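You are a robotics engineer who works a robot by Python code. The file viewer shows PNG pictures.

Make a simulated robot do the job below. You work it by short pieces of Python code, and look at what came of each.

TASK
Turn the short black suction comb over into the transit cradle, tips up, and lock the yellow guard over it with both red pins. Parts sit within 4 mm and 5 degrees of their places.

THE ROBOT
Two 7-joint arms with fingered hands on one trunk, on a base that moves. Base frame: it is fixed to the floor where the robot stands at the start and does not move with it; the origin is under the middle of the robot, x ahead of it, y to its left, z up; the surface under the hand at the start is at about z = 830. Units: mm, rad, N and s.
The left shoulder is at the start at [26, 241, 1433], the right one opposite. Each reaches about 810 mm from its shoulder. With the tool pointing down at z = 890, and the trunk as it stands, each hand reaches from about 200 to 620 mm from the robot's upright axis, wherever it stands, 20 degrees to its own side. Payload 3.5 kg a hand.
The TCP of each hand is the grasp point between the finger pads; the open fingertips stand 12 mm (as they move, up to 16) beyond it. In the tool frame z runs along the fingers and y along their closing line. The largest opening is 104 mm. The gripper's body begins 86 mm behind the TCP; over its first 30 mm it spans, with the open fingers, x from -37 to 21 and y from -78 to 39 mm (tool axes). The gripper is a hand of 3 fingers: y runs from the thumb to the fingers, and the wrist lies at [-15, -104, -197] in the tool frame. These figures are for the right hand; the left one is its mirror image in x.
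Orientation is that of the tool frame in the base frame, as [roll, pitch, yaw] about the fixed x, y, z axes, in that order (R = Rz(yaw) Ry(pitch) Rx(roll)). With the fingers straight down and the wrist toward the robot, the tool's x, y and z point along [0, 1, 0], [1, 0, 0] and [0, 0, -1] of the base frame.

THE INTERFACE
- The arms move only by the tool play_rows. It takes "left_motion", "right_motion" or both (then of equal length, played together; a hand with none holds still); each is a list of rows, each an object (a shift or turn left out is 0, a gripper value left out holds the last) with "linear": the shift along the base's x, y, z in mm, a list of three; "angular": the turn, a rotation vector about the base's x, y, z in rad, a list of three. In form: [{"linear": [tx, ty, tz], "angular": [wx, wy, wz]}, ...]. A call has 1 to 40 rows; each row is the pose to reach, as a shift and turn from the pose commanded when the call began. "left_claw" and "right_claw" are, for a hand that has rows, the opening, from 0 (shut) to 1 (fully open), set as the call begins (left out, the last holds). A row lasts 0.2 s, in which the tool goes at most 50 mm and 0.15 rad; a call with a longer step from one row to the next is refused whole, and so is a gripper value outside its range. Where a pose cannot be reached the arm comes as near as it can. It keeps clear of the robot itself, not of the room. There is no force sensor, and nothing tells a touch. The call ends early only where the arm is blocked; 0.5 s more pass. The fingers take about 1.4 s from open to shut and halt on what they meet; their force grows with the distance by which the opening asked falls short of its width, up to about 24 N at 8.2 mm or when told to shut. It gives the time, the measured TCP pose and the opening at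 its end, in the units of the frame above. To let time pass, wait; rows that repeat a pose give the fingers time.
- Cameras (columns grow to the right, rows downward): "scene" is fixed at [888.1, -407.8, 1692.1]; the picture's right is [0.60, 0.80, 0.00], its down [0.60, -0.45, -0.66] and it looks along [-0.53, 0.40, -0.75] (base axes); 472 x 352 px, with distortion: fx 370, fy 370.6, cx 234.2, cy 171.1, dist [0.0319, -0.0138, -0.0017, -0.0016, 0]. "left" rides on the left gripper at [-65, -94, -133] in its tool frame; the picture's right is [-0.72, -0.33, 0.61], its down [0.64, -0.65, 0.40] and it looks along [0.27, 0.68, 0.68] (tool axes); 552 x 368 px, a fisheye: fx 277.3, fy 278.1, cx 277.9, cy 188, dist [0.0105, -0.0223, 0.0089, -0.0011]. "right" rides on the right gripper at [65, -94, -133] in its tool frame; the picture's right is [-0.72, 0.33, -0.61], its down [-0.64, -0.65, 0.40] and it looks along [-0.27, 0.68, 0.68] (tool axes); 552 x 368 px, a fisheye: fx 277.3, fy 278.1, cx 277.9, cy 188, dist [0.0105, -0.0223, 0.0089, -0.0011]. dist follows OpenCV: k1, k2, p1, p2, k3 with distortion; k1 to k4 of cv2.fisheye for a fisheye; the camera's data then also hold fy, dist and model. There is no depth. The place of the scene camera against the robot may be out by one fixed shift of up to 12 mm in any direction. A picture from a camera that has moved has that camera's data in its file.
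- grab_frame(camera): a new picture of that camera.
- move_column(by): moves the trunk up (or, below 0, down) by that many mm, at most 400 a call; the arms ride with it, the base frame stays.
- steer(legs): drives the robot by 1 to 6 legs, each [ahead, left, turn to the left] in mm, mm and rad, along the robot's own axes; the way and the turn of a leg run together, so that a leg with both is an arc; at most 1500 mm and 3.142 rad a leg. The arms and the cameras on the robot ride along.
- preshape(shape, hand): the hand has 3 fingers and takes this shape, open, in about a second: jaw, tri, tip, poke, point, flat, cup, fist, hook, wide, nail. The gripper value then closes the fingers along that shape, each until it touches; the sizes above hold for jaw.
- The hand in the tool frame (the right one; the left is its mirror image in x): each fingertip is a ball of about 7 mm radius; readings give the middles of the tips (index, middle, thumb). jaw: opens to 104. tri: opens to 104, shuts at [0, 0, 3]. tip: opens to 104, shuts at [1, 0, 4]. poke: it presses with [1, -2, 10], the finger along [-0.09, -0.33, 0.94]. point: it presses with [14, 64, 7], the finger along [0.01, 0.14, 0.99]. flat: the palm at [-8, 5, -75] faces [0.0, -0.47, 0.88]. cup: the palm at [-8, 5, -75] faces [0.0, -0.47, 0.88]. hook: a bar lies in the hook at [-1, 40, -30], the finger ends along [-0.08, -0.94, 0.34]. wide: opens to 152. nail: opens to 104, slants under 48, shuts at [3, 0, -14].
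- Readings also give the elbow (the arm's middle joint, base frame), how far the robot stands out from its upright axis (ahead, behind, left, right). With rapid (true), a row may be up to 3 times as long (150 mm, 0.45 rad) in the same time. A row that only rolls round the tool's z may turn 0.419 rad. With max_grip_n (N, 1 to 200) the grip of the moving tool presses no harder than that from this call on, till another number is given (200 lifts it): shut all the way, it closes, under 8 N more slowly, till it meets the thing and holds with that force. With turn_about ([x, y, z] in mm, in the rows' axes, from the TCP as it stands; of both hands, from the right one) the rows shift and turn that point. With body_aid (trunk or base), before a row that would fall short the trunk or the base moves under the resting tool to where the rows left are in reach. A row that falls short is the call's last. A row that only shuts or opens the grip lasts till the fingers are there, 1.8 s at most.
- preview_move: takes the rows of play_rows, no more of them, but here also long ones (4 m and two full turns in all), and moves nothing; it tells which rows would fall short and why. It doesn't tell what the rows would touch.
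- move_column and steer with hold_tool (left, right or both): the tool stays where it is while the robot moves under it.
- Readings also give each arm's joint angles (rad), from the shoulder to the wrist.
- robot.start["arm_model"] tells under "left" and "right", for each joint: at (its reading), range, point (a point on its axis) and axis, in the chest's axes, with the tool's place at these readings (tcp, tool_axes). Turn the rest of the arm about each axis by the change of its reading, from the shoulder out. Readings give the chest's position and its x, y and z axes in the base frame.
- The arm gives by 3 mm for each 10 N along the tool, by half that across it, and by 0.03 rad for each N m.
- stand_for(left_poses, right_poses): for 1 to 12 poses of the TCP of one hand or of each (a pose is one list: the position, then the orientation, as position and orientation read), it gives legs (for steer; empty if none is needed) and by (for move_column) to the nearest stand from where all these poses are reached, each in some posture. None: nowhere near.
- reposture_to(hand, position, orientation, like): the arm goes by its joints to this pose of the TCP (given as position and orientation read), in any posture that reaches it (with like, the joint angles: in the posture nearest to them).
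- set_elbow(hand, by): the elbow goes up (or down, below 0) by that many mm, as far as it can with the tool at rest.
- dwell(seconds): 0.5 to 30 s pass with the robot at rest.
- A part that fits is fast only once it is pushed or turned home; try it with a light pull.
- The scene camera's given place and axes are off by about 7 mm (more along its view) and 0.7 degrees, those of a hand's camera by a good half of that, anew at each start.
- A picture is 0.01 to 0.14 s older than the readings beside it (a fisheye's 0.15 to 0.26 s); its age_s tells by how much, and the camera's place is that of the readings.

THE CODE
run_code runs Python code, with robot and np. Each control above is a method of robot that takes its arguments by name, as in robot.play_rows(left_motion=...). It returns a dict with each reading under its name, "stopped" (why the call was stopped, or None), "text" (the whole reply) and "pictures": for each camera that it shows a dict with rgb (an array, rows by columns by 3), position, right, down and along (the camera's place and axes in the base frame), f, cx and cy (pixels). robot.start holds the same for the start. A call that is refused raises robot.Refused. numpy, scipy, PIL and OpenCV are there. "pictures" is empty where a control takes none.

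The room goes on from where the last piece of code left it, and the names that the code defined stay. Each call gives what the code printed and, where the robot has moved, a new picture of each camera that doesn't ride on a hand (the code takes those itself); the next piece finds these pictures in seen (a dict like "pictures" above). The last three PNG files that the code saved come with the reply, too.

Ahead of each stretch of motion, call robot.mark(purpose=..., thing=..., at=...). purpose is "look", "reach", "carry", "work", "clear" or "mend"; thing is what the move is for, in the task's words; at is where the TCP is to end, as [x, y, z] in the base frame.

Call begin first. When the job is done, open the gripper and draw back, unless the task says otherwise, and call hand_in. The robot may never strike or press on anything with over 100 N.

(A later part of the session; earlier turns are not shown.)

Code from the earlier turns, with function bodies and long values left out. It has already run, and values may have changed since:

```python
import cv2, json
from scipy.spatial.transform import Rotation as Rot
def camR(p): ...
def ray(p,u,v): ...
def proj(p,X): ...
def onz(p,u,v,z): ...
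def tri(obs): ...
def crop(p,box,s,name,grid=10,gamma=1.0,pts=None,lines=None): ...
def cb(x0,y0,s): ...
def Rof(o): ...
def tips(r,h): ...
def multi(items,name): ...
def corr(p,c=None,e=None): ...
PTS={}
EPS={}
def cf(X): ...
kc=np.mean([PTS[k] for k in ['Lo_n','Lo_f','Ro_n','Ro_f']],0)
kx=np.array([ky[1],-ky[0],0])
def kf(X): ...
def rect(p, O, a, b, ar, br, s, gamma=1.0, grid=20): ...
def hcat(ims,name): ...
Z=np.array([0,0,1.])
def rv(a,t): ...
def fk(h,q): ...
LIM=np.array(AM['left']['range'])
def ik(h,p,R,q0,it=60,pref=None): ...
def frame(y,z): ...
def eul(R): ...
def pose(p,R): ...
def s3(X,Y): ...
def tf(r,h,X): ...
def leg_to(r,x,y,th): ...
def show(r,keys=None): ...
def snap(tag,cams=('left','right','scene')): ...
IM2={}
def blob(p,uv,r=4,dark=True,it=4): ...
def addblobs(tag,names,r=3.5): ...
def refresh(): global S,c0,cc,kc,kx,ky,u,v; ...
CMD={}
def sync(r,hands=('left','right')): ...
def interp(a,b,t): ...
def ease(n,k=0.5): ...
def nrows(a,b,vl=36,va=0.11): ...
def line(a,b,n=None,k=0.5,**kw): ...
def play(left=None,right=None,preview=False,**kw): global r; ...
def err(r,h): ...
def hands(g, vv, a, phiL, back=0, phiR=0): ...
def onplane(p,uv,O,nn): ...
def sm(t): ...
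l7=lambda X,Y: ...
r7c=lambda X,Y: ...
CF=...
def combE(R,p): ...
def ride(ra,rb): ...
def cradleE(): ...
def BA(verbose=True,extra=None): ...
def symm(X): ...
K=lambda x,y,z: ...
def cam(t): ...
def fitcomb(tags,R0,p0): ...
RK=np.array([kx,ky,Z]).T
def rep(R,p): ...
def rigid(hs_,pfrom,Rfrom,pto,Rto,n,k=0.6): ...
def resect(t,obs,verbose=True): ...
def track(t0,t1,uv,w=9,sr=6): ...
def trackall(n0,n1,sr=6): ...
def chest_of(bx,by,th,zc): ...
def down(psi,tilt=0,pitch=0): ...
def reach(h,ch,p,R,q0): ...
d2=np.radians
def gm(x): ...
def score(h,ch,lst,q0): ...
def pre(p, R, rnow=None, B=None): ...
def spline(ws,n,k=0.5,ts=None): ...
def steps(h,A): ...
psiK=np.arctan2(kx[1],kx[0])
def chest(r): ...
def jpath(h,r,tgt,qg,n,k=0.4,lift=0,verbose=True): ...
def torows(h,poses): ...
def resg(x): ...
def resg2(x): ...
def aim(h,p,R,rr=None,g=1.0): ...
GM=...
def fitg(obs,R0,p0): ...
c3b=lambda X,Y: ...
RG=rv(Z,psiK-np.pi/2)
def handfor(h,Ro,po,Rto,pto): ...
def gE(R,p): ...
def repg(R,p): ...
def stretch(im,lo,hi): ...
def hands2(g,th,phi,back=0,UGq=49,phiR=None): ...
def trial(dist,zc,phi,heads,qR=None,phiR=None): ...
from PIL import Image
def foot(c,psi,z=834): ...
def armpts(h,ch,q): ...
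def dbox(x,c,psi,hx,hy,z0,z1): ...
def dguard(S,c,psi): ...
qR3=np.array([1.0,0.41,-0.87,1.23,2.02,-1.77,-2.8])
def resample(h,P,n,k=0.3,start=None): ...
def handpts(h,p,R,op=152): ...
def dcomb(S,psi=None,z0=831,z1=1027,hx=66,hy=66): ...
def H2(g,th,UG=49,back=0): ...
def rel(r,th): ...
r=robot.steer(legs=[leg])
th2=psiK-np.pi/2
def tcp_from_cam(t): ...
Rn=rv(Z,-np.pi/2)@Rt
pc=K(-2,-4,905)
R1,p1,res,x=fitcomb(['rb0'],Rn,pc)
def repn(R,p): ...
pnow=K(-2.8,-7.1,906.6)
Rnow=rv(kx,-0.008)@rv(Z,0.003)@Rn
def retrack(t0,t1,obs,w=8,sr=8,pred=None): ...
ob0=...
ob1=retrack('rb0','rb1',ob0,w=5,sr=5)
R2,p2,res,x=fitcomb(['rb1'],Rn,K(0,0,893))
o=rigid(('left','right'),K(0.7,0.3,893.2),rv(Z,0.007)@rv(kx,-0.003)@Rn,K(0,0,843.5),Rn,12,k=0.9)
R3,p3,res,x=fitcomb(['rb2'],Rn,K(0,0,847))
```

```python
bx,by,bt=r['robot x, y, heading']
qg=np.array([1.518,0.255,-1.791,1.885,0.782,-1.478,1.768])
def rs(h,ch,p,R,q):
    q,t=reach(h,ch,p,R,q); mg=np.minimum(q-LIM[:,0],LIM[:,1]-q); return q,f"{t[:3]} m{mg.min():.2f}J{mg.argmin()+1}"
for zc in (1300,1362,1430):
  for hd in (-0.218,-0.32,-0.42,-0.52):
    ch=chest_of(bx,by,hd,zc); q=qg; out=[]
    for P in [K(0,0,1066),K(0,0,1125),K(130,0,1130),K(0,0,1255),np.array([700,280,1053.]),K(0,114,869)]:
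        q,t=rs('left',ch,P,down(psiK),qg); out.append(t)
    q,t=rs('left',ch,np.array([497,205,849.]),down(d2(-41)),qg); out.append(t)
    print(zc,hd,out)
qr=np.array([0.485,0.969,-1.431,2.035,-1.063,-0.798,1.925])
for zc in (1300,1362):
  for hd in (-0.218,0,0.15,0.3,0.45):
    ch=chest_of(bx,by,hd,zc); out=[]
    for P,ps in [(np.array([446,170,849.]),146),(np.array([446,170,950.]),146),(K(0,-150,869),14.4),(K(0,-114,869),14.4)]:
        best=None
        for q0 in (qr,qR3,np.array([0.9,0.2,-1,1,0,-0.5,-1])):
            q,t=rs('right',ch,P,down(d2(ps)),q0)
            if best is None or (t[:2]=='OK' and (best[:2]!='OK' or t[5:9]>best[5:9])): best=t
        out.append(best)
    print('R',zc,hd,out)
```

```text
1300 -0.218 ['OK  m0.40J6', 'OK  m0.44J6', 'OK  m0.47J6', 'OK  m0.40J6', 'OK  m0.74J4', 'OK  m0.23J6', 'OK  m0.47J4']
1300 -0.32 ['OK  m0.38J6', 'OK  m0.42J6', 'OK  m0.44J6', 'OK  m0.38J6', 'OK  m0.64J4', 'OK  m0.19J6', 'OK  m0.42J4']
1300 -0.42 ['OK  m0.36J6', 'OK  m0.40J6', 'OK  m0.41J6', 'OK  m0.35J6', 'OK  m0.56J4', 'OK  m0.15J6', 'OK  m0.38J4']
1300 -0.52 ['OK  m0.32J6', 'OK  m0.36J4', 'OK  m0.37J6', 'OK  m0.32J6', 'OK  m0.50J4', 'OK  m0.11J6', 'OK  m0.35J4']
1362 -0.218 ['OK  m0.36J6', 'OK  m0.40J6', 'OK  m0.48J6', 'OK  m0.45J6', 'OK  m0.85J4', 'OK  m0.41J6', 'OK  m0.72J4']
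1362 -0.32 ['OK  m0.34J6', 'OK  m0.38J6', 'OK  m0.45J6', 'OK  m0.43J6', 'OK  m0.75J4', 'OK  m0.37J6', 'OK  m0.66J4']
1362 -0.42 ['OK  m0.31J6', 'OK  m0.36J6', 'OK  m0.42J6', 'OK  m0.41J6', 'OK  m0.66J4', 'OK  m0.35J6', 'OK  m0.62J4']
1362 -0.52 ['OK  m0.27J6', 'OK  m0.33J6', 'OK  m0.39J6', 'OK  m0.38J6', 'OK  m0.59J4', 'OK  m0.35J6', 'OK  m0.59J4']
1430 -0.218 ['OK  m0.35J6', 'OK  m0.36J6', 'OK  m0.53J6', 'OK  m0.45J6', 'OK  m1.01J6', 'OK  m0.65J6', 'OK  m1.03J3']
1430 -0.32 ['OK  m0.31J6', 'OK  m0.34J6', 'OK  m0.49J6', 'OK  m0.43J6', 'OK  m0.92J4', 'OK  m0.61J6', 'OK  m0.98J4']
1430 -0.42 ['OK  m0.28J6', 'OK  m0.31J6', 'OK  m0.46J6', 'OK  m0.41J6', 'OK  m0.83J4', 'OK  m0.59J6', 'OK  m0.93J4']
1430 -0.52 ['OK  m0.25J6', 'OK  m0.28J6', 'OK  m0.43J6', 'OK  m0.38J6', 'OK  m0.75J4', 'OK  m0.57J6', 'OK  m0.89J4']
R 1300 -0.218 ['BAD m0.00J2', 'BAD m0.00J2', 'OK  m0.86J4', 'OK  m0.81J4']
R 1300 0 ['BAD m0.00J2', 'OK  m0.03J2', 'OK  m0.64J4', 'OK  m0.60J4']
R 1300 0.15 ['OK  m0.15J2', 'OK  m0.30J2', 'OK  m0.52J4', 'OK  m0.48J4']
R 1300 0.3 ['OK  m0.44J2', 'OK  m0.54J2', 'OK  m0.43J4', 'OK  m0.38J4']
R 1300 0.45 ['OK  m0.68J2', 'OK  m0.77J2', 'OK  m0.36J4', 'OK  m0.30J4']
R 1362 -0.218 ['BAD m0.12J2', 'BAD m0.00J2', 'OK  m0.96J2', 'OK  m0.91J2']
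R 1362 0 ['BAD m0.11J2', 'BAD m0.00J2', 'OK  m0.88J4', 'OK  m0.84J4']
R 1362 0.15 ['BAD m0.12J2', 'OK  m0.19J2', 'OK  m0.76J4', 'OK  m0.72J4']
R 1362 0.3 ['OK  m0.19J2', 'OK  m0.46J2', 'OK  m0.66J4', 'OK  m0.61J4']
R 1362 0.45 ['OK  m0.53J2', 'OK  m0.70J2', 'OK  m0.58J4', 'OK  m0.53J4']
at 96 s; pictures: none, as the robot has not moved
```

```python
def mg(h,ch,p,R,q0s):
    best=-1;bq=None
    for q0 in q0s:
        q,ep,er,pts=ik(h,ch[1].T@(p-ch[0]),ch[1].T@R,q0,it=80)
        m=np.minimum(q-LIM[:,0],LIM[:,1]-q).min() if ep<1 and er<.01 else -min(ep,99)/100
        if m>best: best=m;bq=q
    return best
LP=[(np.array([700,280,1053.]),14.4),(K(0,0,1255),14.4),(K(0,0,1125),14.4),(K(0,0,1066),14.4),(np.array([497,205,849.]),-41),(K(0,114,869),14.4)]
RP=[(np.array([446,170,849.]),146),(np.array([446,170,930.]),146),(K(0,-114,869),14.4)]
for zc in (1290,1330):
  for y in (0,-50,-100):
    for hd in (0.1,0.2,0.3,0.4):
        ch=chest_of(88,y,hd,zc)
        print(zc,y,hd,'L',[round(mg('left',ch,P,down(d2(ps)),[qg]),2) for P,ps in LP],'R',[round(mg('right',ch,P,down(d2(ps)),[qr,np.array([0.9,0.2,-1,1,0,-0.5,-1])]),2) for P,ps in RP])
```

```text
1290 0 0.1 L [np.float64(0.8), np.float64(0.17), np.float64(0.15), np.float64(0.15), np.float64(0.67), np.float64(0.35)] R [np.float64(0.09), np.float64(0.22), np.float64(0.48)]
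1290 0 0.2 L [np.float64(0.83), np.float64(0.07), np.float64(0.06), np.float64(0.05), np.float64(0.76), np.float64(0.39)] R [np.float64(0.29), np.float64(0.39), np.float64(0.41)]
1290 0 0.3 L [np.float64(0.65), np.float64(-0.17), np.float64(-0.24), np.float64(-0.27), np.float64(0.86), np.float64(0.36)] R [np.float64(0.46), np.float64(0.54), np.float64(0.34)]
1290 0 0.4 L [np.float64(0.45), np.float64(-0.66), np.float64(-0.74), np.float64(-0.79), np.float64(0.89), np.float64(0.27)] R [np.float64(0.62), np.float64(0.7), np.float64(0.29)]
1290 -50 0.1 L [np.float64(0.86), np.float64(0.34), np.float64(0.31), np.float64(0.3), np.float64(0.71), np.float64(0.37)] R [-0.99, np.float64(-0.34), np.float64(0.49)]
1290 -50 0.2 L [np.float64(0.88), np.float64(0.24), np.float64(0.22), np.float64(0.21), np.float64(0.8), np.float64(0.42)] R [-0.99, np.float64(0.17), np.float64(0.41)]
1290 -50 0.3 L [np.float64(0.73), np.float64(0.14), np.float64(0.12), np.float64(0.11), np.float64(0.9), np.float64(0.46)] R [np.float64(0.23), np.float64(0.35), np.float64(0.34)]
1290 -50 0.4 L [np.float64(0.51), np.float64(0.04), np.float64(0.02), np.float64(0.02), np.float64(0.98), np.float64(0.43)] R [np.float64(0.43), np.float64(0.52), np.float64(0.28)]
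1290 -100 0.1 L [np.float64(0.92), np.float64(0.47), np.float64(0.47), np.float64(0.46), np.float64(0.77), np.float64(0.42)] R [-0.99, -0.99, np.float64(0.53)]
1290 -100 0.2 L [np.float64(0.94), np.float64(0.4), np.float64(0.37), np.float64(0.37), np.float64(0.86), np.float64(0.47)] R [-0.99, -0.99, np.float64(0.45)]
1290 -100 0.3 L [np.float64(0.78), np.float64(0.3), np.float64(0.28), np.float64(0.27), np.float64(0.05), np.float64(0.51)] R [np.float64(-0.54), np.float64(0.09), np.float64(0.37)]
1290 -100 0.4 L [np.float64(0.54), np.float64(0.2), np.float64(0.18), np.float64(0.18), np.float64(0.15), np.float64(0.56)] R [np.float64(0.12), np.float64(0.31), np.float64(0.3)]
1330 0 0.1 L [np.float64(0.87), np.float64(0.17), np.float64(0.15), np.float64(0.16), np.float64(0.82), np.float64(0.44)] R [np.float64(-0.94), np.float64(0.15), np.float64(0.63)]
1330 0 0.2 L [np.float64(0.8), np.float64(0.07), np.float64(0.06), np.float64(0.06), np.float64(0.92), np.float64(0.44)] R [np.float64(0.15), np.float64(0.33), np.float64(0.55)]
1330 0 0.3 L [np.float64(0.61), np.float64(-0.17), np.float64(-0.24), np.float64(-0.24), np.float64(0.96), np.float64(0.35)] R [np.float64(0.37), np.float64(0.5), np.float64(0.49)]
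1330 0 0.4 L [np.float64(0.39), np.float64(-0.66), np.float64(-0.77), np.float64(-0.79), np.float64(0.83), np.float64(0.26)] R [np.float64(0.54), np.float64(0.65), np.float64(0.43)]
1330 -50 0.1 L [np.float64(0.93), np.float64(0.33), np.float64(0.31), np.float64(0.31), np.float64(0.86), np.float64(0.47)] R [np.float64(-0.93), -0.99, np.float64(0.64)]
1330 -50 0.2 L [np.float64(0.88), np.float64(0.24), np.float64(0.22), np.float64(0.22), np.float64(0.95), np.float64(0.52)] R [np.float64(-0.5), np.float64(0.06), np.float64(0.56)]
1330 -50 0.3 L [np.float64(0.68), np.float64(0.14), np.float64(0.12), np.float64(0.12), np.float64(0.95), np.float64(0.5)] R [np.float64(-0.4), np.float64(0.28), np.float64(0.49)]
1330 -50 0.4 L [np.float64(0.44), np.float64(0.04), np.float64(0.02), np.float64(0.03), np.float64(0.1), np.float64(0.41)] R [np.float64(0.3), np.float64(0.46), np.float64(0.42)]
1330 -100 0.1 L [np.float64(1.0), np.float64(0.5), np.float64(0.47), np.float64(0.44), np.float64(0.41), np.float64(0.53)] R [-0.99, -0.99, np.float64(0.68)]
1330 -100 0.2 L [np.float64(0.94), np.float64(0.4), np.float64(0.37), np.float64(0.37), np.float64(0.16), np.float64(0.57)] R [-0.99, -0.99, np.float64(0.59)]
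1330 -100 0.3 L [np.float64(0.72), np.float64(0.3), np.float64(0.28), np.float64(0.28), np.float64(0.18), np.float64(0.62)] R [np.float64(-0.68), np.float64(-0.14), np.float64(0.52)]
1330 -100 0.4 L [np.float64(0.4), np.float64(0.2), np.float64(0.18), np.float64(0.18), np.float64(0.36), np.float64(0.55)] R [np.float64(-0.27), np.float64(0.21), np.float64(0.45)]
at 96 s; pictures: none, as the robot has not moved
```

```python
def swivel(h,ch,p,R,q0,n=14,step=0.12):
    q,ep,er,pts=ik(h,ch[1].T@(p-ch[0]),ch[1].T@R,q0,it=120)
    if ep>1: return []
    out=[q]
    for sg in (1,-1):
        qq=q.copy(); prev=None
        for i in range(n):
            pp,RR,pts,axs=fk(h,qq); J=np.vstack([np.cross(axs,pp-pts).T/300,axs.T]); N=np.linalg.svd(J)[2][-1]
            if prev is None: N=N*sg*np.sign(N[2])
            elif N@prev<0: N=-N
            prev=N; qq=qq+step*N
            for _ in range(4):
                pp,RR,pts,axs=fk(h,qq); J=np.vstack([np.cross(axs,pp-pts).T/300,axs.T])
                e=np.r_[(ch[1].T@(p-ch[0])-pp)/300,Rot.from_matrix(ch[1].T@R@RR.T).as_rotvec()]; qq=qq+np.linalg.pinv(J)@e
            if (qq<LIM[:,0]).any() or (qq>LIM[:,1]).any(): break
            out=out+[qq.copy()] if sg>0 else [qq.copy()]+out
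    return out
def dcomb2(S):
    return min(min(dbox(x,kc,psiK,64,62,831,975),dbox(x,kc,psiK,64,48,831,996),dbox(x,kc,psiK,64,35,831,1017))-rad for x,rad in S)
for zc,y,hd in [(1233,0,0.12),(1270,0,0.15),(1300,0,0.2),(1300,0,0.3),(1340,0,0.35),(1300,50,0.2),(1300,0,0.5)]:
    ch=chest_of(87,y,hd,zc); print(zc,y,hd)
    Q=swivel('right',ch,np.array([446,170,851.]),down(d2(146)),np.array([0.9,0.2,-1,1,0,-0.5,-1]))
    for q in Q[::3]:
        S,W=armpts('right',ch,q); print('   ',q.round(2),'elbow',W[3].round(),'clear',round(dcomb2(S)))
```

```text
1233 0 0.12
    [ 1.67 -0.3  -2.35  0.98  2.85 -0.92 -1.8 ] elbow [ 445.  -89. 1203.] clear 67
    [ 1.59 -0.24 -2.17  0.98  2.59 -0.96 -1.67] elbow [ 450. -103. 1183.] clear 66
    [ 1.49 -0.19 -1.98  0.98  2.33 -1.03 -1.57] elbow [ 451. -116. 1161.] clear 51
    [ 1.39 -0.15 -1.79  0.98  2.08 -1.13 -1.49] elbow [ 447. -124. 1136.] clear 37
    [ 1.27 -0.14 -1.58  0.98  1.84 -1.24 -1.44] elbow [ 438. -128. 1110.] clear 20
    [ 1.15 -0.15 -1.36  0.98  1.61 -1.37 -1.42] elbow [ 424. -127. 1084.] clear 4
    [ 1.04 -0.19 -1.15  0.98  1.38 -1.5  -1.43] elbow [ 406. -120. 1062.] clear -12
    [ 0.93 -0.25 -0.94  0.98  1.15 -1.62 -1.47] elbow [ 385. -108. 1045.] clear -16
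    [ 0.84 -0.33 -0.73  0.98  0.92 -1.73 -1.53] elbow [ 364.  -92. 1035.] clear -3
1270 0 0.15
    [ 1.53 -0.3  -2.37  0.86  2.83 -0.93 -1.84] elbow [ 437.  -81. 1207.] clear 67
    [ 1.46 -0.24 -2.18  0.86  2.56 -0.97 -1.73] elbow [ 439.  -94. 1190.] clear 67
    [ 1.38 -0.19 -1.99  0.86  2.3  -1.04 -1.64] elbow [ 438. -105. 1171.] clear 60
    [ 1.28 -0.16 -1.78  0.86  2.05 -1.13 -1.58] elbow [ 433. -113. 1150.] clear 48
    [ 1.18 -0.15 -1.56  0.86  1.8  -1.23 -1.53] elbow [ 424. -117. 1128.] clear 35
    [ 1.07 -0.17 -1.34  0.86  1.57 -1.34 -1.52] elbow [ 410. -116. 1108.] clear 23
    [ 0.97 -0.2  -1.12  0.86  1.33 -1.45 -1.53] elbow [ 394. -110. 1090.] clear 12
    [ 0.88 -0.26 -0.9   0.86  1.1  -1.56 -1.57] elbow [ 376. -100. 1077.] clear 10
    [ 0.8  -0.33 -0.68  0.86  0.86 -1.65 -1.64] elbow [ 357.  -86. 1069.] clear 17
1300 0 0.2
    [ 1.43 -0.26 -2.37  0.78  2.8  -0.93 -1.87] elbow [ 434.  -76. 1212.] clear 67
    [ 1.36 -0.21 -2.18  0.78  2.53 -0.97 -1.77] elbow [ 436.  -88. 1198.] clear 67
    [ 1.28 -0.17 -1.97  0.78  2.27 -1.03 -1.69] elbow [ 433.  -98. 1181.] clear 67
    [ 1.2  -0.14 -1.75  0.78  2.02 -1.11 -1.63] elbow [ 428. -105. 1162.] clear 57
    [ 1.1  -0.13 -1.53  0.78  1.77 -1.21 -1.6 ] elbow [ 418. -108. 1144.] clear 47
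    [ 1.01 -0.15 -1.3   0.78  1.53 -1.31 -1.59] elbow [ 405. -108. 1126.] clear 37
    [ 0.92 -0.18 -1.07  0.78  1.29 -1.41 -1.61] elbow [ 390. -102. 1111.] clear 30
    [ 0.84 -0.24 -0.85  0.78  1.06 -1.51 -1.65] elbow [ 373.  -93. 1100.] clear 28
    [ 0.77 -0.31 -0.62  0.78  0.81 -1.59 -1.71] elbow [ 356.  -81. 1094.] clear 34
    [ 0.72 -0.39 -0.4   0.78  0.57 -1.66 -1.79] elbow [ 340.  -66. 1093.] clear 45
1300 0 0.3
    [ 1.46 -0.09 -2.3   0.99  2.69 -0.81 -1.78] elbow [ 469.  -84. 1222.] clear 67
    [ 1.39 -0.03 -2.11  0.99  2.43 -0.87 -1.67] elbow [ 470.  -98. 1203.] clear 67
    [ 1.29  0.01 -1.92  0.99  2.18 -0.95 -1.57] elbow [ 467. -111. 1181.] clear 62
    [ 1.19  0.04 -1.7   0.99  1.94 -1.06 -1.51] elbow [ 458. -120. 1158.] clear 48
    [ 1.08  0.04 -1.48  0.99  1.71 -1.17 -1.48] elbow [ 445. -124. 1134.] clear 36
    [ 0.96  0.02 -1.25  0.99  1.49 -1.3  -1.47] elbow [ 428. -124. 1111.] clear 23
    [ 0.86 -0.03 -1.03  0.99  1.27 -1.42 -1.5 ] elbow [ 407. -118. 1092.] clear 11
    [ 0.76 -0.1  -0.8   0.99  1.05 -1.54 -1.55] elbow [ 384. -106. 1078.] clear 6
    [ 0.69 -0.19 -0.58  0.99  0.82 -1.64 -1.62] elbow [ 362.  -90. 1070.] clear 14
    [ 0.63 -0.3  -0.37  0.99  0.59 -1.72 -1.72] elbow [ 341.  -70. 1068.] clear 31
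1340 0 0.35
    [ 1.32 -0.08 -2.29  0.84  2.68 -0.84 -1.86] elbow [ 457.  -74. 1227.] clear 67
    [ 1.25 -0.03 -2.09  0.84  2.42 -0.89 -1.76] elbow [ 456.  -86. 1212.] clear 67
    [ 1.17  0.01 -1.88  0.84  2.16 -0.96 -1.68] elbow [ 452.  -97. 1194.] clear 67
    [ 1.08  0.03 -1.66  0.84  1.92 -1.05 -1.62] elbow [ 443. -105. 1176.] clear 62
    [ 0.98  0.03 -1.43  0.84  1.68 -1.15 -1.59] elbow [ 431. -109. 1157.] clear 53
    [ 0.88  0.   -1.2   0.84  1.45 -1.26 -1.59] elbow [ 415. -108. 1140.] clear 45
    [ 0.79 -0.05 -0.96  0.84  1.23 -1.37 -1.62] elbow [ 397. -103. 1126.] clear 39
    [ 0.72 -0.11 -0.73  0.84  1.   -1.46 -1.67] elbow [ 378.  -93. 1115.] clear 37
    [ 0.66 -0.2  -0.5   0.84  0.77 -1.55 -1.74] elbow [ 359.  -79. 1110.] clear 42
    [ 0.62 -0.29 -0.27  0.84  0.53 -1.62 -1.83] elbow [ 342.  -63. 1109.] clear 52
1300 50 0.2
    [ 1.49 -0.07 -2.32  1.07  2.68 -0.82 -1.84] elbow [ 462.  -75. 1228.] clear 67
    [ 1.41 -0.01 -2.14  1.07  2.42 -0.88 -1.72] elbow [ 462.  -92. 1208.] clear 67
    [ 1.31  0.04 -1.95  1.07  2.18 -0.97 -1.62] elbow [ 457. -105. 1185.] clear 65
    [ 1.2   0.07 -1.74  1.07  1.94 -1.08 -1.55] elbow [ 448. -115. 1159.] clear 51
    [ 1.08  0.08 -1.51  1.07  1.72 -1.2  -1.51] elbow [ 433. -120. 1134.] clear 37
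    [ 0.96  0.06 -1.29  1.07  1.51 -1.33 -1.51] elbow [ 415. -118. 1109.] clear 23
    [ 0.84  0.01 -1.06  1.07  1.29 -1.47 -1.53] elbow [ 393. -110. 1088.] clear 11
    [ 0.74 -0.06 -0.84  1.07  1.08 -1.59 -1.58] elbow [ 370.  -96. 1072.] clear 10
    [ 0.66 -0.16 -0.63  1.07  0.85 -1.7  -1.66] elbow [ 347.  -77. 1062.] clear 22
    [ 0.59 -0.26 -0.42  1.07  0.62 -1.79 -1.76] elbow [ 326.  -55. 1059.] clear 42
1300 0 0.5
    [ 1.48  0.24 -2.21  1.31  2.47 -0.65 -1.6 ] elbow [ 526.  -90. 1228.] clear 67
    [ 1.38  0.3  -2.03  1.31  2.22 -0.73 -1.47] elbow [ 525. -107. 1205.] clear 67
    [ 1.26  0.34 -1.83  1.31  2.   -0.85 -1.37] elbow [ 518. -122. 1179.] clear 54
    [ 1.13  0.36 -1.61  1.31  1.79 -0.98 -1.32] elbow [ 506. -134. 1150.] clear 38
    [ 0.99  0.35 -1.38  1.31  1.61 -1.12 -1.3 ] elbow [ 489. -141. 1121.] clear 23
    [ 0.85  0.3  -1.14  1.31  1.43 -1.27 -1.31] elbow [ 466. -142. 1093.] clear 7
    [ 0.73  0.23 -0.91  1.31  1.25 -1.41 -1.34] elbow [ 438. -135. 1069.] clear -8
    [ 0.62  0.13 -0.69  1.31  1.06 -1.56 -1.4 ] elbow [ 408. -122. 1050.] clear -22
    [ 0.54  0.01 -0.48  1.31  0.86 -1.69 -1.49] elbow [ 378. -103. 1038.] clear -14
    [ 0.48 -0.13 -0.29  1.31  0.65 -1.79 -1.61] elbow [ 349.  -79. 1034.] clear 12
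at 96 s; pictures: none, as the robot has not moved
```

```python
def pl(p,R): return [float(x) for x in p]+[float(x) for x in Rot.from_matrix(R).as_euler('xyz')]
lean=d2(10)
Lp=[pl(np.array([700,280,1053.]),down(psiK)),pl(K(0,0,1125),down(psiK)),pl(K(0,0,1066),down(psiK)),pl(np.array([497,205,851.]),down(d2(-41))),pl(K(0,114,871),down(psiK))]
Rp=[pl(np.array([446,170,851.]),down(d2(146))),pl(np.array([446,170,950.]),down(d2(146))),pl(K(0,-114,871),down(psiK))]
o=robot.stand_for(left_poses=Lp,right_poses=Rp); print(o['text'])
o=robot.stand_for(right_poses=Rp); print(o['text'])
o=robot.stand_for(left_poses=Lp); print(o['text'])
print(down(psiK,tilt=0.2)[:,2]@RK, down(psiK,pitch=0.2)[:,2]@RK)
```

```text
legs: [[-75.0, 0.0, 0.0], [0.0, 0.0, 0.262]]
by: -200.0
legs: [[-75.0, 150.0, 0.0], [0.0, 0.0, 0.262]]
by: -100.0
legs: []
by: 0.0
[ 0.    0.2  -0.98] [-0.2  -0.   -0.98]
at 96 s; pictures: scene
```

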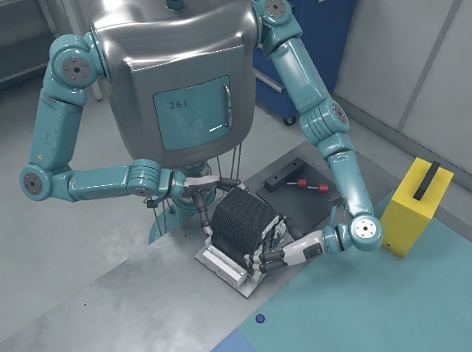

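```python
def best_sw(h,ch,p,R,q0):
    Q=swivel(h,ch,p,R,q0,n=10,step=0.15)
    if not Q: return -1
    return max(np.minimum(q-LIM[:,0],LIM[:,1]-q).min() for q in Q)
qp=np.array([1.1,-0.13,-1.53,0.78,1.77,-1.21,-1.6])
for zc in (1233,1280):
 for x in (87,50,15):
  for y in (-20,30,80):
    row=[]
    for hd in (-0.05,0.05,0.15,0.25):
        ch=chest_of(x,y,hd,zc)
        a=mg('left',ch,K(0,0,1066),down(psiK),[qg]); b=mg('right',ch,np.array([446,170,851.]),down(d2(146)),[qp]); c=mg('left',ch,np.array([700,280,1053.]),down(psiK),[qg])
        row.append(f"{hd}:{a:.2f}/{b:.2f}/{c:.2f}")
    print(zc,x,y,row)
```

```text
1233 87 -20 ['-0.05:0.36/-0.99/0.71', '0.05:0.26/0.03/0.73', '0.15:0.16/0.22/0.76', '0.25:0.06/0.39/0.79']
1233 87 30 ['-0.05:0.20/0.09/0.67', '0.05:0.10/0.26/0.70', '0.15:0.00/0.42/0.73', '0.25:-0.53/0.57/0.72']
1233 87 80 ['-0.05:0.05/0.30/0.63', '0.05:-0.33/0.45/0.67', '0.15:-0.87/0.60/0.70', '0.25:-0.99/0.74/0.61']
1233 50 -20 ['-0.05:0.38/-0.99/0.75', '0.05:0.27/-0.99/0.77', '0.15:0.16/0.12/0.80', '0.25:0.05/0.33/0.67']
1233 50 30 ['-0.05:0.22/-0.52/0.71', '0.05:0.11/0.17/0.74', '0.15:-0.05/0.36/0.77', '0.25:-0.67/0.53/0.58']
1233 50 80 ['-0.05:0.05/0.20/0.68', '0.05:-0.39/0.38/0.71', '0.15:-0.99/0.55/0.68', '0.25:-0.99/0.70/0.48']
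1233 15 -20 ['-0.05:0.39/-0.99/0.79', '0.05:0.27/-0.86/0.82', '0.15:0.14/-0.33/0.72', '0.25:0.02/0.22/0.39']
1233 15 30 ['-0.05:0.22/-0.91/0.75', '0.05:0.10/-0.11/0.78', '0.15:-0.21/0.26/0.63', '0.25:-0.92/0.47/0.35']
1233 15 80 ['-0.05:0.04/-0.31/0.72', '0.05:-0.56/0.28/0.75', '0.15:-0.99/0.48/0.53', '0.25:-0.99/0.65/0.22']
1280 87 -20 ['-0.05:0.35/-0.99/0.78', '0.05:0.26/-0.99/0.80', '0.15:0.16/0.11/0.82', '0.25:0.07/0.31/0.79']
1280 87 30 ['-0.05:0.20/-0.31/0.72', '0.05:0.10/0.18/0.75', '0.15:0.00/0.35/0.77', '0.25:-0.54/0.51/0.70']
1280 87 80 ['-0.05:0.05/0.22/0.68', '0.05:-0.34/0.39/0.71', '0.15:-0.91/0.54/0.74', '0.25:-0.99/0.68/0.59']
1280 50 -20 ['-0.05:0.38/-0.99/0.82', '0.05:0.27/-0.92/0.85', '0.15:0.16/-0.40/0.84', '0.25:0.05/0.20/0.62']
1280 50 30 ['-0.05:0.22/-0.94/0.77', '0.05:0.11/-0.87/0.80', '0.15:-0.05/0.26/0.75', '0.25:-0.70/0.45/0.54']
1280 50 80 ['-0.05:0.05/0.04/0.73', '0.05:-0.42/0.29/0.76', '0.15:-0.99/0.47/0.65', '0.25:-0.99/0.64/0.44']
1280 15 -20 ['-0.05:0.39/-0.99/0.87', '0.05:0.27/-0.86/0.90', '0.15:0.14/-0.40/0.66', '0.25:0.01/-0.15/-0.10']
1280 15 30 ['-0.05:0.22/-0.87/0.82', '0.05:0.09/-0.37/0.81', '0.15:-0.25/-0.20/0.59', '0.25:-0.98/0.35/-0.05']
1280 15 80 ['-0.05:0.04/-0.38/0.78', '0.05:-0.63/-0.07/0.71', '0.15:-0.99/0.37/0.48', '0.25:-0.99/0.57/-0.10']
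at 96 s; pictures: none, as the robot has not moved
```

```python
cl,cr=CMD['left'],CMD['right']
prof=[(1.5,0),(4,0.5),(7,3),(10,10),(12,20),(14,31),(15,40),(16,45)]
AL=[(cl[0]+kx*b*0.8+Z*u,cl[1]) for b,u in prof]; AR=[(cr[0]-kx*b*1.3+Z*u,cr[1]) for b,u in prof]
o=play(AL,AR,preview=True)
if 'every row' in o['text']:
    robot.mark(purpose="clear",thing="short black suction comb",at=[float(x) for x in (AL[-1][0]+90*Z).round()])
    play(AL,AR,left_claw=1.0,right_claw=1.0); rel(r,th2); snap('b3')
    r=robot.move_column(by=90); show(r); rel(r,th2); sync(r); snap('b4')
    Image.fromarray(IM2['rb3']['rgb']).resize((1104,736),Image.LANCZOS).save('r0.png')
    Image.fromarray(IM2['rb4']['rgb']).resize((1104,736),Image.LANCZOS).save('r.png')
    crop(cam('sb4'),(180,160,330,300),8,'s.png',gamma=0.7,lines=combE(Rn,K(0,0,847)))
```

```text
every row is in reach
left fingertips at the last pose, as now bent (base frame): [[589.0, -139.0, 989.0], [593.0, -136.0, 974.0], [558.0, -6.0, 987.0]]
right fingertips at the last pose, as now bent (base frame): [[419.0, -45.0, 978.0], [429.0, -43.0, 992.0], [454.0, -177.0, 986.0]]
left [ -0.6  64.  986.5] err [ 5.4  2.  -0.3] [-7.5 -4.9 13.3] [array([ 82.1,  75.3, 997.4]), array([ 82.3,  81.1, 981.8]), array([-85. ,  76.9, 993.9])]
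right [ -5.9 -73.7 985.3] err [ 0.5 -7.2 -1.5] [-16.2  -4.6  13. ] [array([-88.6, -90.3, 987.6]), array([ -88.9,  -80.3, 1002. ]), array([ 78.1, -87.2, 993. ])]
stopped: None
  clock 100.7
  left_position [570.8, -75.1, 1084.1]
  left_orientation [3.136, 1.094, 0.257]
  left_grip_width 151.5
  left_joint angles [1.243, 0.017, -0.529, 0.248, 1.651, -1.759, -0.562]
  left_elbow [456.9, 147.3, 1232.1]
  right_position [438.4, -106.4, 1074.4]
  right_orientation [3.127, 1.032, -2.896]
  right_grip_width 152.0
  right_joint angles [0.592, 0.812, -1.005, 2.367, 0.82, -0.67, -1.121]
  right_elbow [151.9, -473.6, 1136.1]
  robot x, y, heading [86.9, -1.6, -0.218]
  chest position [106.2, -9.8, 1321.1]
left [  -1.2   61.6 1084.1] err [ 4.9 -0.5 97.3] [  5.6 -13.5  14.4] [array([  81.5,   72.8, 1095.8]), array([  81.8,   78.8, 1080.4]), array([ -85.6,   74.3, 1091. ])]
right [  -3.7  -74.5 1074.4] err [ 2.7 -7.9 87.6] [-15.2  -3.5  10.7] [array([ -86.5,  -90.9, 1076.8]), array([ -86.7,  -80.9, 1091.2]), array([  80.3,  -88.2, 1082. ])]
at 101 s; pictures: scene, r0.png, r.png, s.png
```

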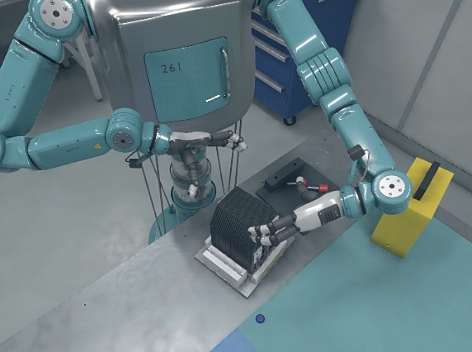

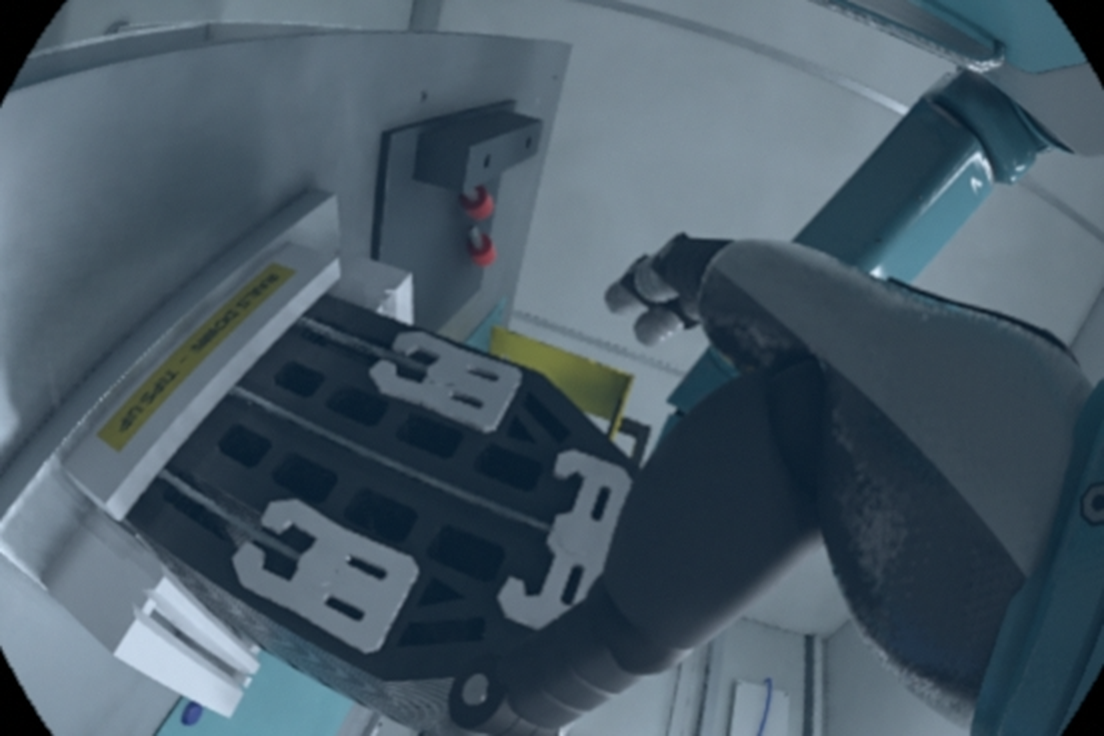

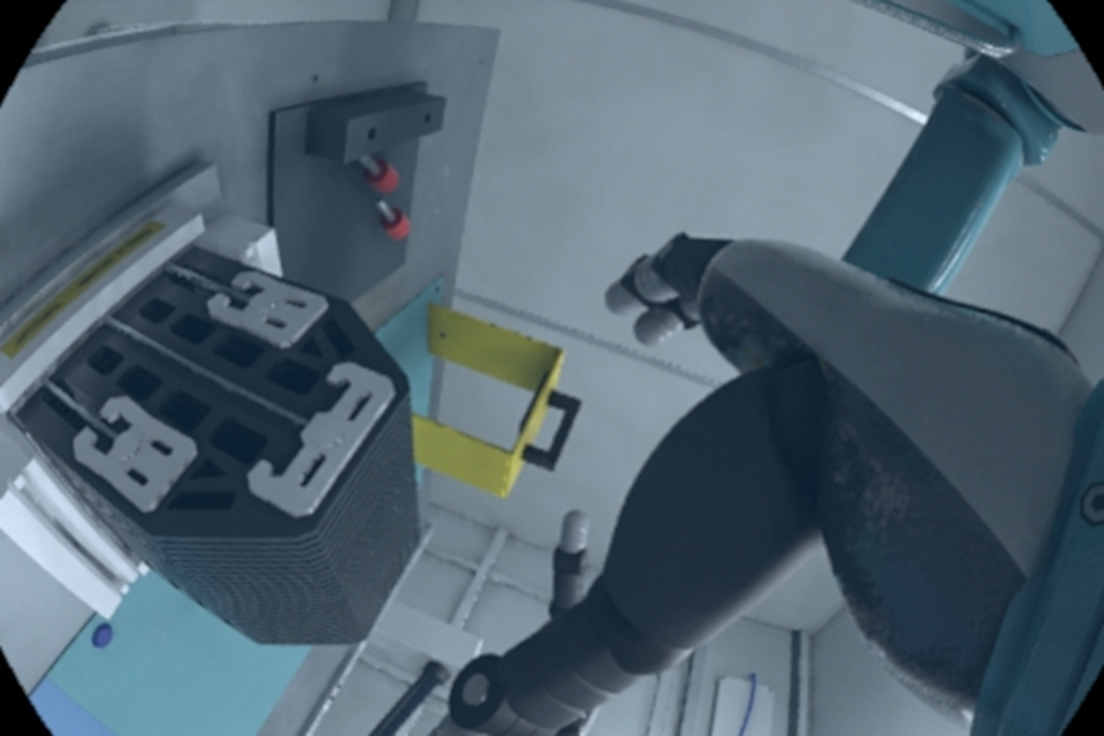

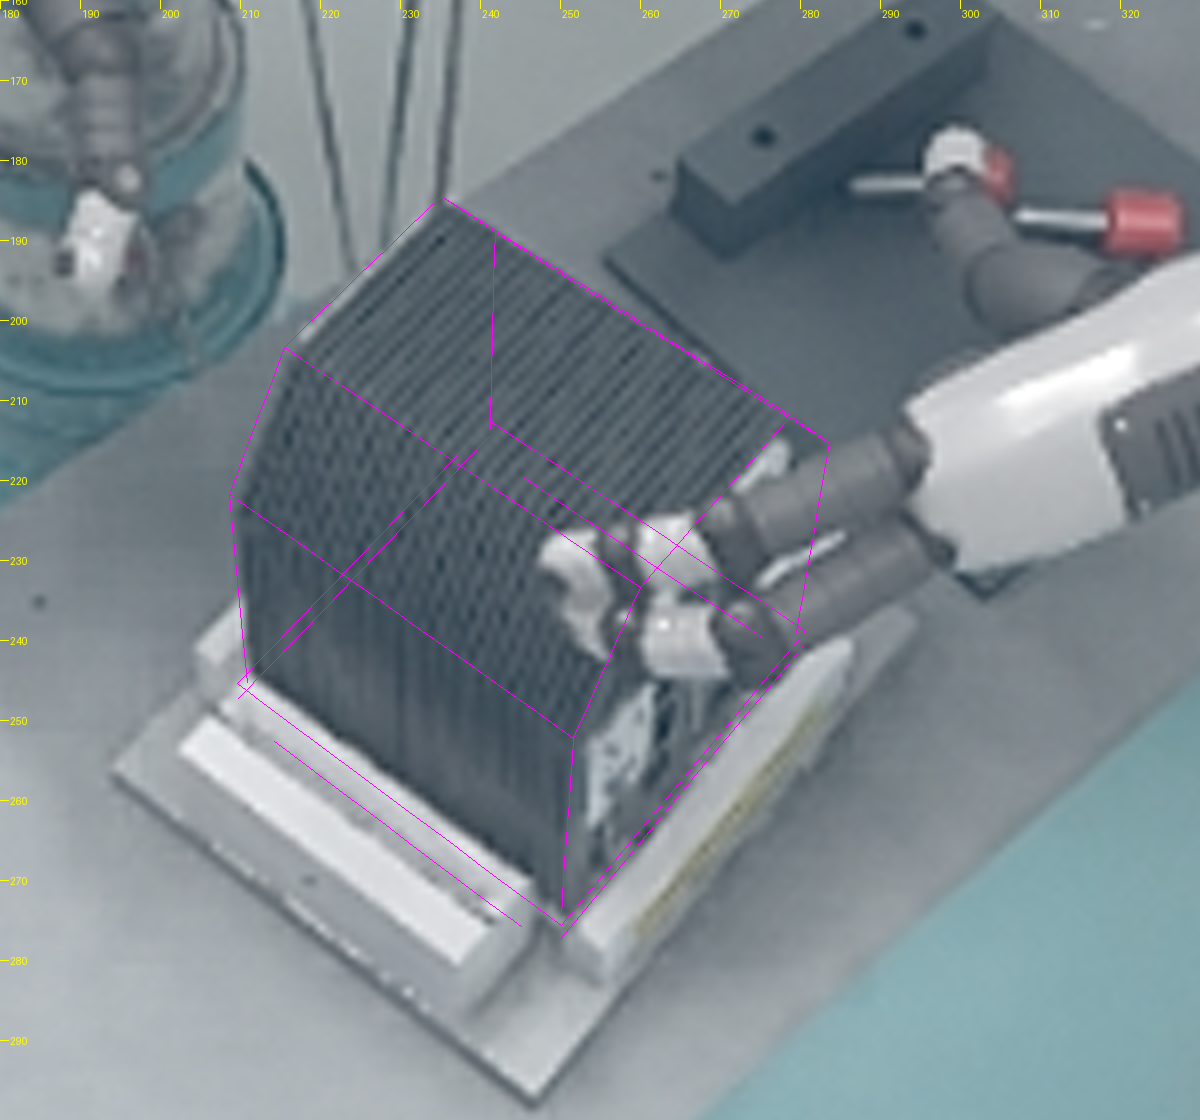

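```python
print(GM); print(RG)
pg0=np.array([700,280,834.])
multi([(cam('sa3'),(360,150,465,270),7,dict(gamma=0.8,lines=gE(RG,pg0))),(cam('rb4'),(195,140,300,260),7,dict(gamma=0.8,lines=gE(RG,pg0)))],'s.png')
crop(cam('la2'),(0,70,130,200),7,'l.png',gamma=0.8,lines=gE(RG,pg0))
```

```text
{'tA': (-81.3, -44.5, 184.0), 'tB': (-81.3, 44.5, 184.0), 'tC': (81.3, 44.5, 184.0), 'tD': (81.3, -44.5, 184.0), 'fA': (-81.3, -44.5, 0), 'fB': (-81.3, 44.5, 0), 'fC': (81.3, 44.5, 0), 'fD': (81.3, -44.5, 0), 'fAi': (-78.8, -44.5, 0), 'hC': (48.8, 7.2, 223.5), 'hD': (48.8, -7.2, 223.5), 'pD': (48.8, -7.2, 184.0), 'pA': (-48.8, -7.2, 184.0)}
[[ 0.25  0.97  0.  ]
 [-0.97  0.25  0.  ]
 [ 0.    0.    1.  ]]
at 101 s; pictures: s.png, l.png
```

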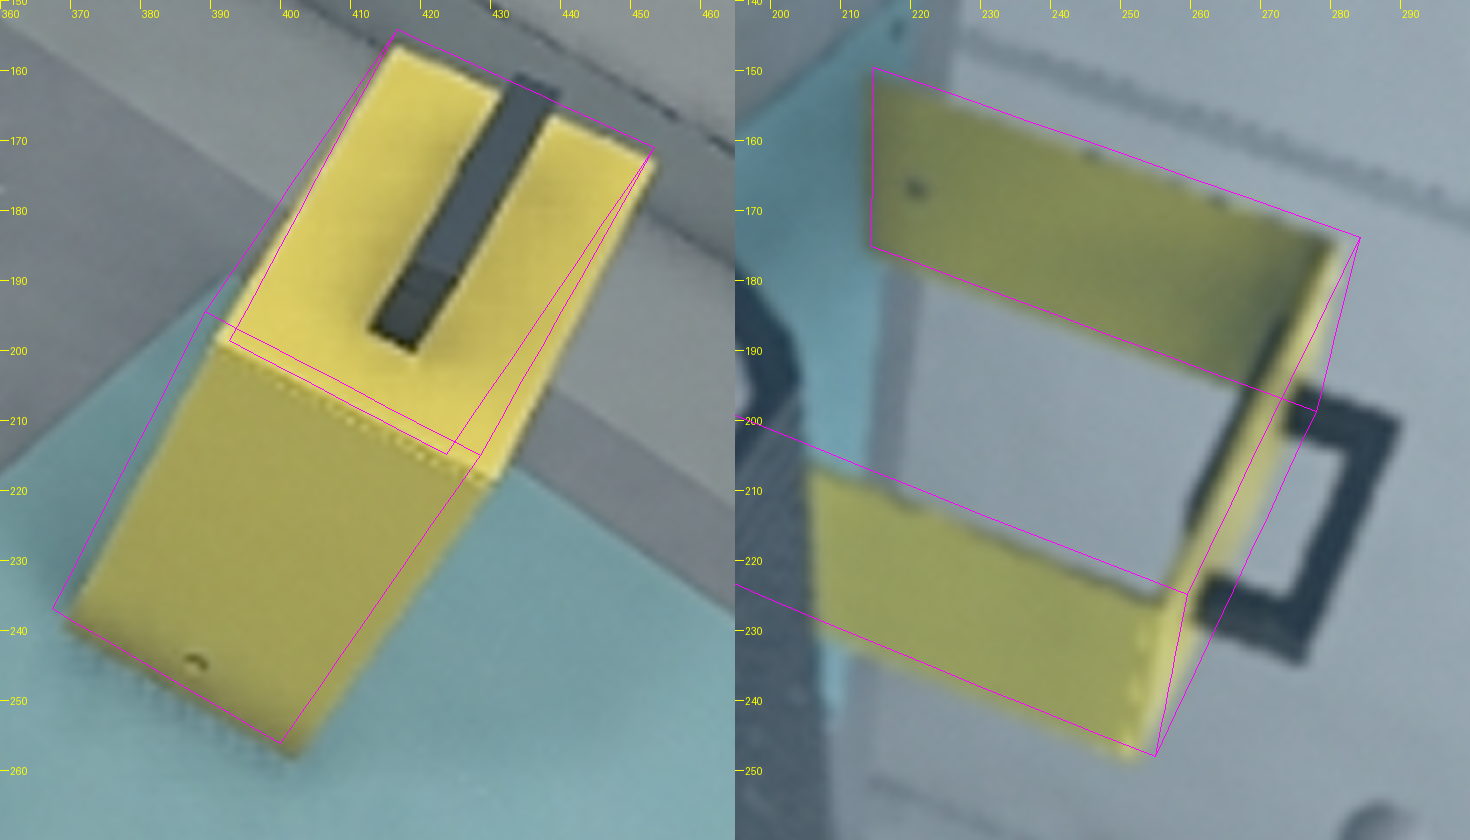

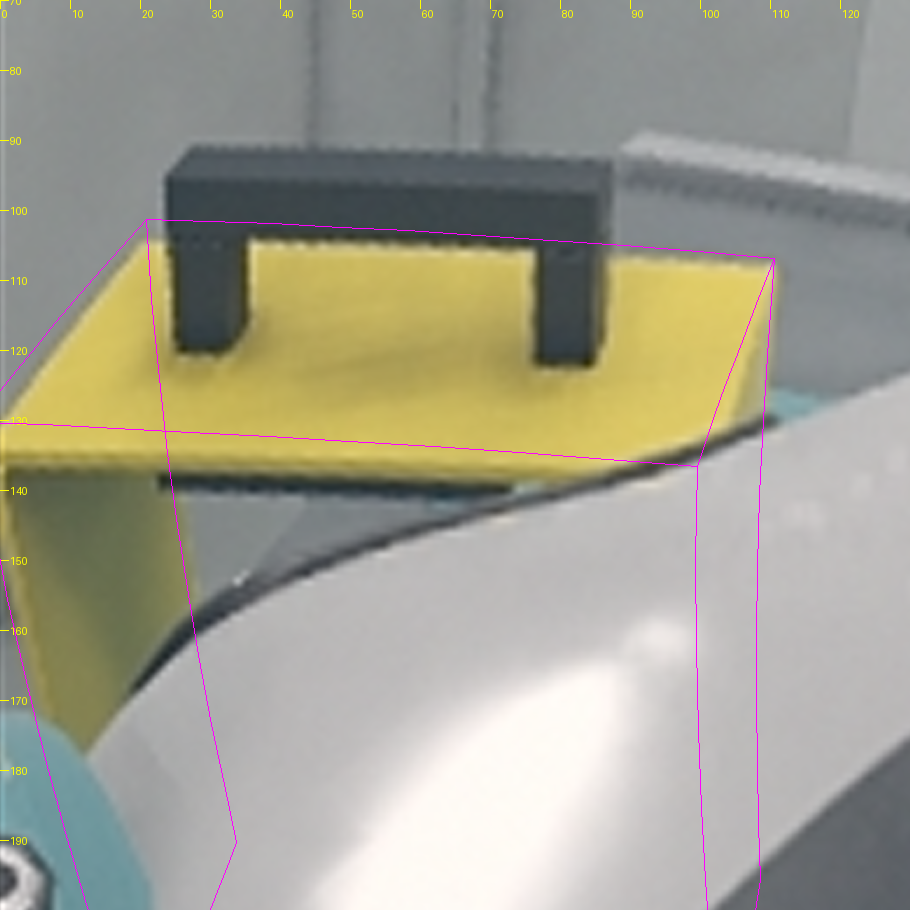

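```python
GM['hA']=(-48.8,-7.2,223.5);GM['hB']=(-48.8,7.2,223.5)
obs={'sa3':{'tA':(416.4,156.3),'tB':(453.8,173),'tC':(431.3,218.2),'tD':(390.7,198.8),'fC':(402.5,258),'fD':(369.6,239.3),'hA':(433.3,160.3),'hB':(440,163.2)},
 'rb4':{'fA':(213.5,150.5),'tA':(281.5,174),'tC':(252.5,249),'hC':(276.3,235),'hA':(290.2,200)},
 'la2':{'tB':(20.5,104),'tC':(111,108),'hC':(87.5,93.3),'hB':(27.3,91),'hA':(23.5,95.2),'hD':(86,97.5)}}
Rg,pg=fitg(obs,RG,pg0); print(pg); repg(Rg,pg); print('handle',pg+Rg@[0,0,216.5])
for t in obs:
    Rg_,pg_=fitg({t:obs[t]},RG,pg0); print(t,pg_+Rg_@[0,0,216.5]); repg(Rg_,pg_)
multi([(cam('sa3'),(280,172,335,200),14,dict(gamma=0.8,grid=5)),(cam('rb4'),(170,70,215,128),12,dict(gamma=0.7,grid=5))],'s.png')
```

```text
res [-0.1  0.2 -0.4 -0.4 -0.3 -0.2  0.4 -0.4  0.1  0.6 -0.1  0.8  0.3 -0.3 -0.1 -0.5 -0.8 -0.6  0.2  0.2 -0.1 -0.7 -0.3 -0.2  0.2 -0.5  0.4 -0.2 -0.7  0.5  0.1
 -0.1  0.8 -0.4  0.9 -0.4 -0.6 -0.1]
[704.94 282.01 828.08]
guard in cradle [280.12 313.81 828.08] rot mrad [ 5.47 -4.79 33.48]
handle [ 704.25  280.6  1044.57]
res [ 0.1  0.2 -0.3 -0.3 -0.6  0.2  0.4 -0.1  0.  -0.  -0.   0.3  0.4 -0.   0.  -0.2]
sa3 [ 704.29  282.17 1042.12]
guard in cradle [279.44 317.82 825.65] rot mrad [17.09  0.1  33.11]
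res [-0.4  0.1  0.3  0.5  0.  -0.4 -0.3  0.   0.5 -0.2]
rb4 [ 704.28  279.77 1045.06]
guard in cradle [282.72 314.77 828.61] rot mrad [ 13.44 -17.75  32.01]
res [-0.1 -0.   0.   0.1  0.3 -0.1  0.1 -0.1  0.1  0.1 -0.4  0. ]
la2 [ 699.16  277.5  1046.77]
guard in cradle [277.7  311.02 830.32] rot mrad [  0.33 -19.87  36.3 ]
at 101 s; pictures: s.png
```

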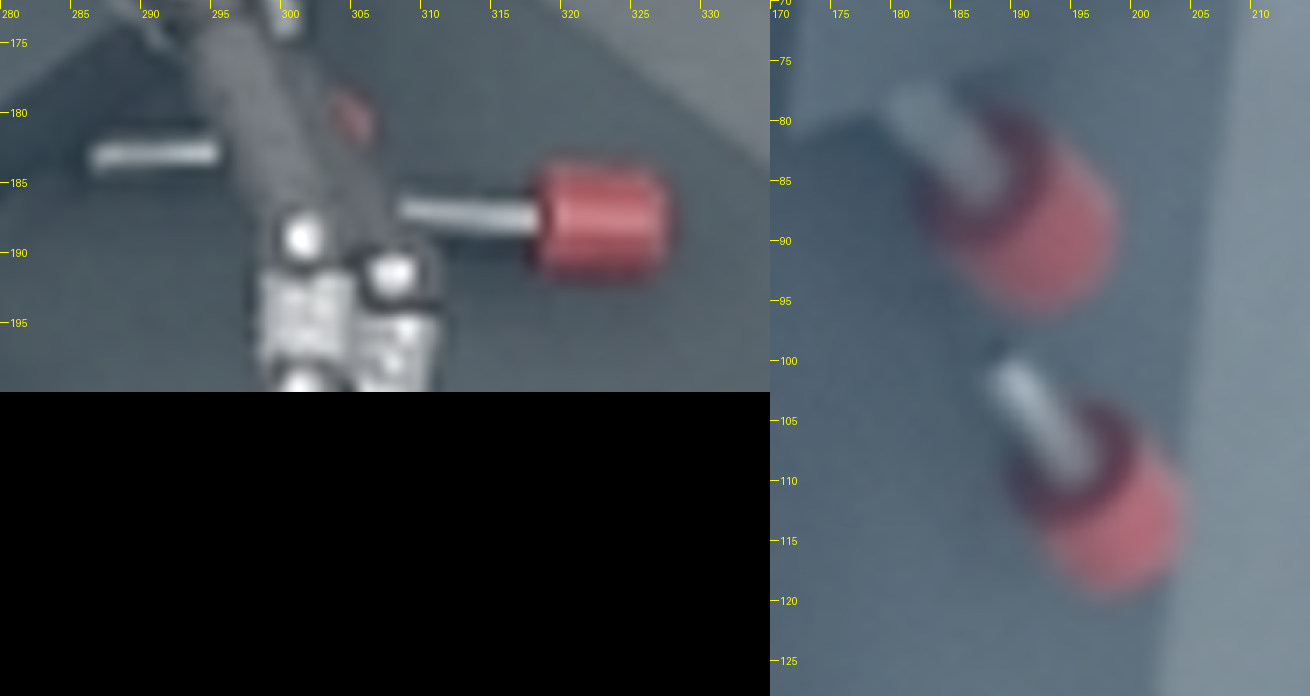

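```python
robot.mark(purpose="reach",thing="yellow guard (left hand) and a red pin (right hand)",at=[704,281,1051])
ra=r; r=robot.steer(legs=[[0,0,0.518]]); show(r); sync(r); snap('b5')
Image.fromarray(IM2['rb5']['rgb']).resize((1104,736),Image.LANCZOS).save('r.png')
Image.fromarray(IM2['lb5']['rgb']).resize((1104,736),Image.LANCZOS).save('l.png')
for t in ('lb5','rb5'): print(tcp_from_cam(t)[0].round(1))
```

```text
stopped: None
  clock 102.3
  left_position [541.8, 171.0, 1084.6]
  left_orientation [3.133, 1.093, 0.765]
  left_grip_width 151.5
  left_joint angles [1.243, 0.019, -0.529, 0.25, 1.651, -1.759, -0.562]
  left_elbow [337.6, 308.4, 1234.1]
  right_position [442.8, 80.4, 1074.9]
  right_orientation [3.131, 1.032, -2.38]
  right_grip_width 152.0
  right_joint angles [0.592, 0.812, -1.004, 2.368, 0.82, -0.672, -1.121]
  right_elbow [374.8, -382.5, 1136.9]
  robot x, y, heading [84.1, -2.9, 0.288]
  chest position [105.1, 0.9, 1321.8]
[ 541.2  170.3 1084.2]
[ 444.2   79.5 1074.6]
at 102 s; pictures: scene, r.png, l.png
```

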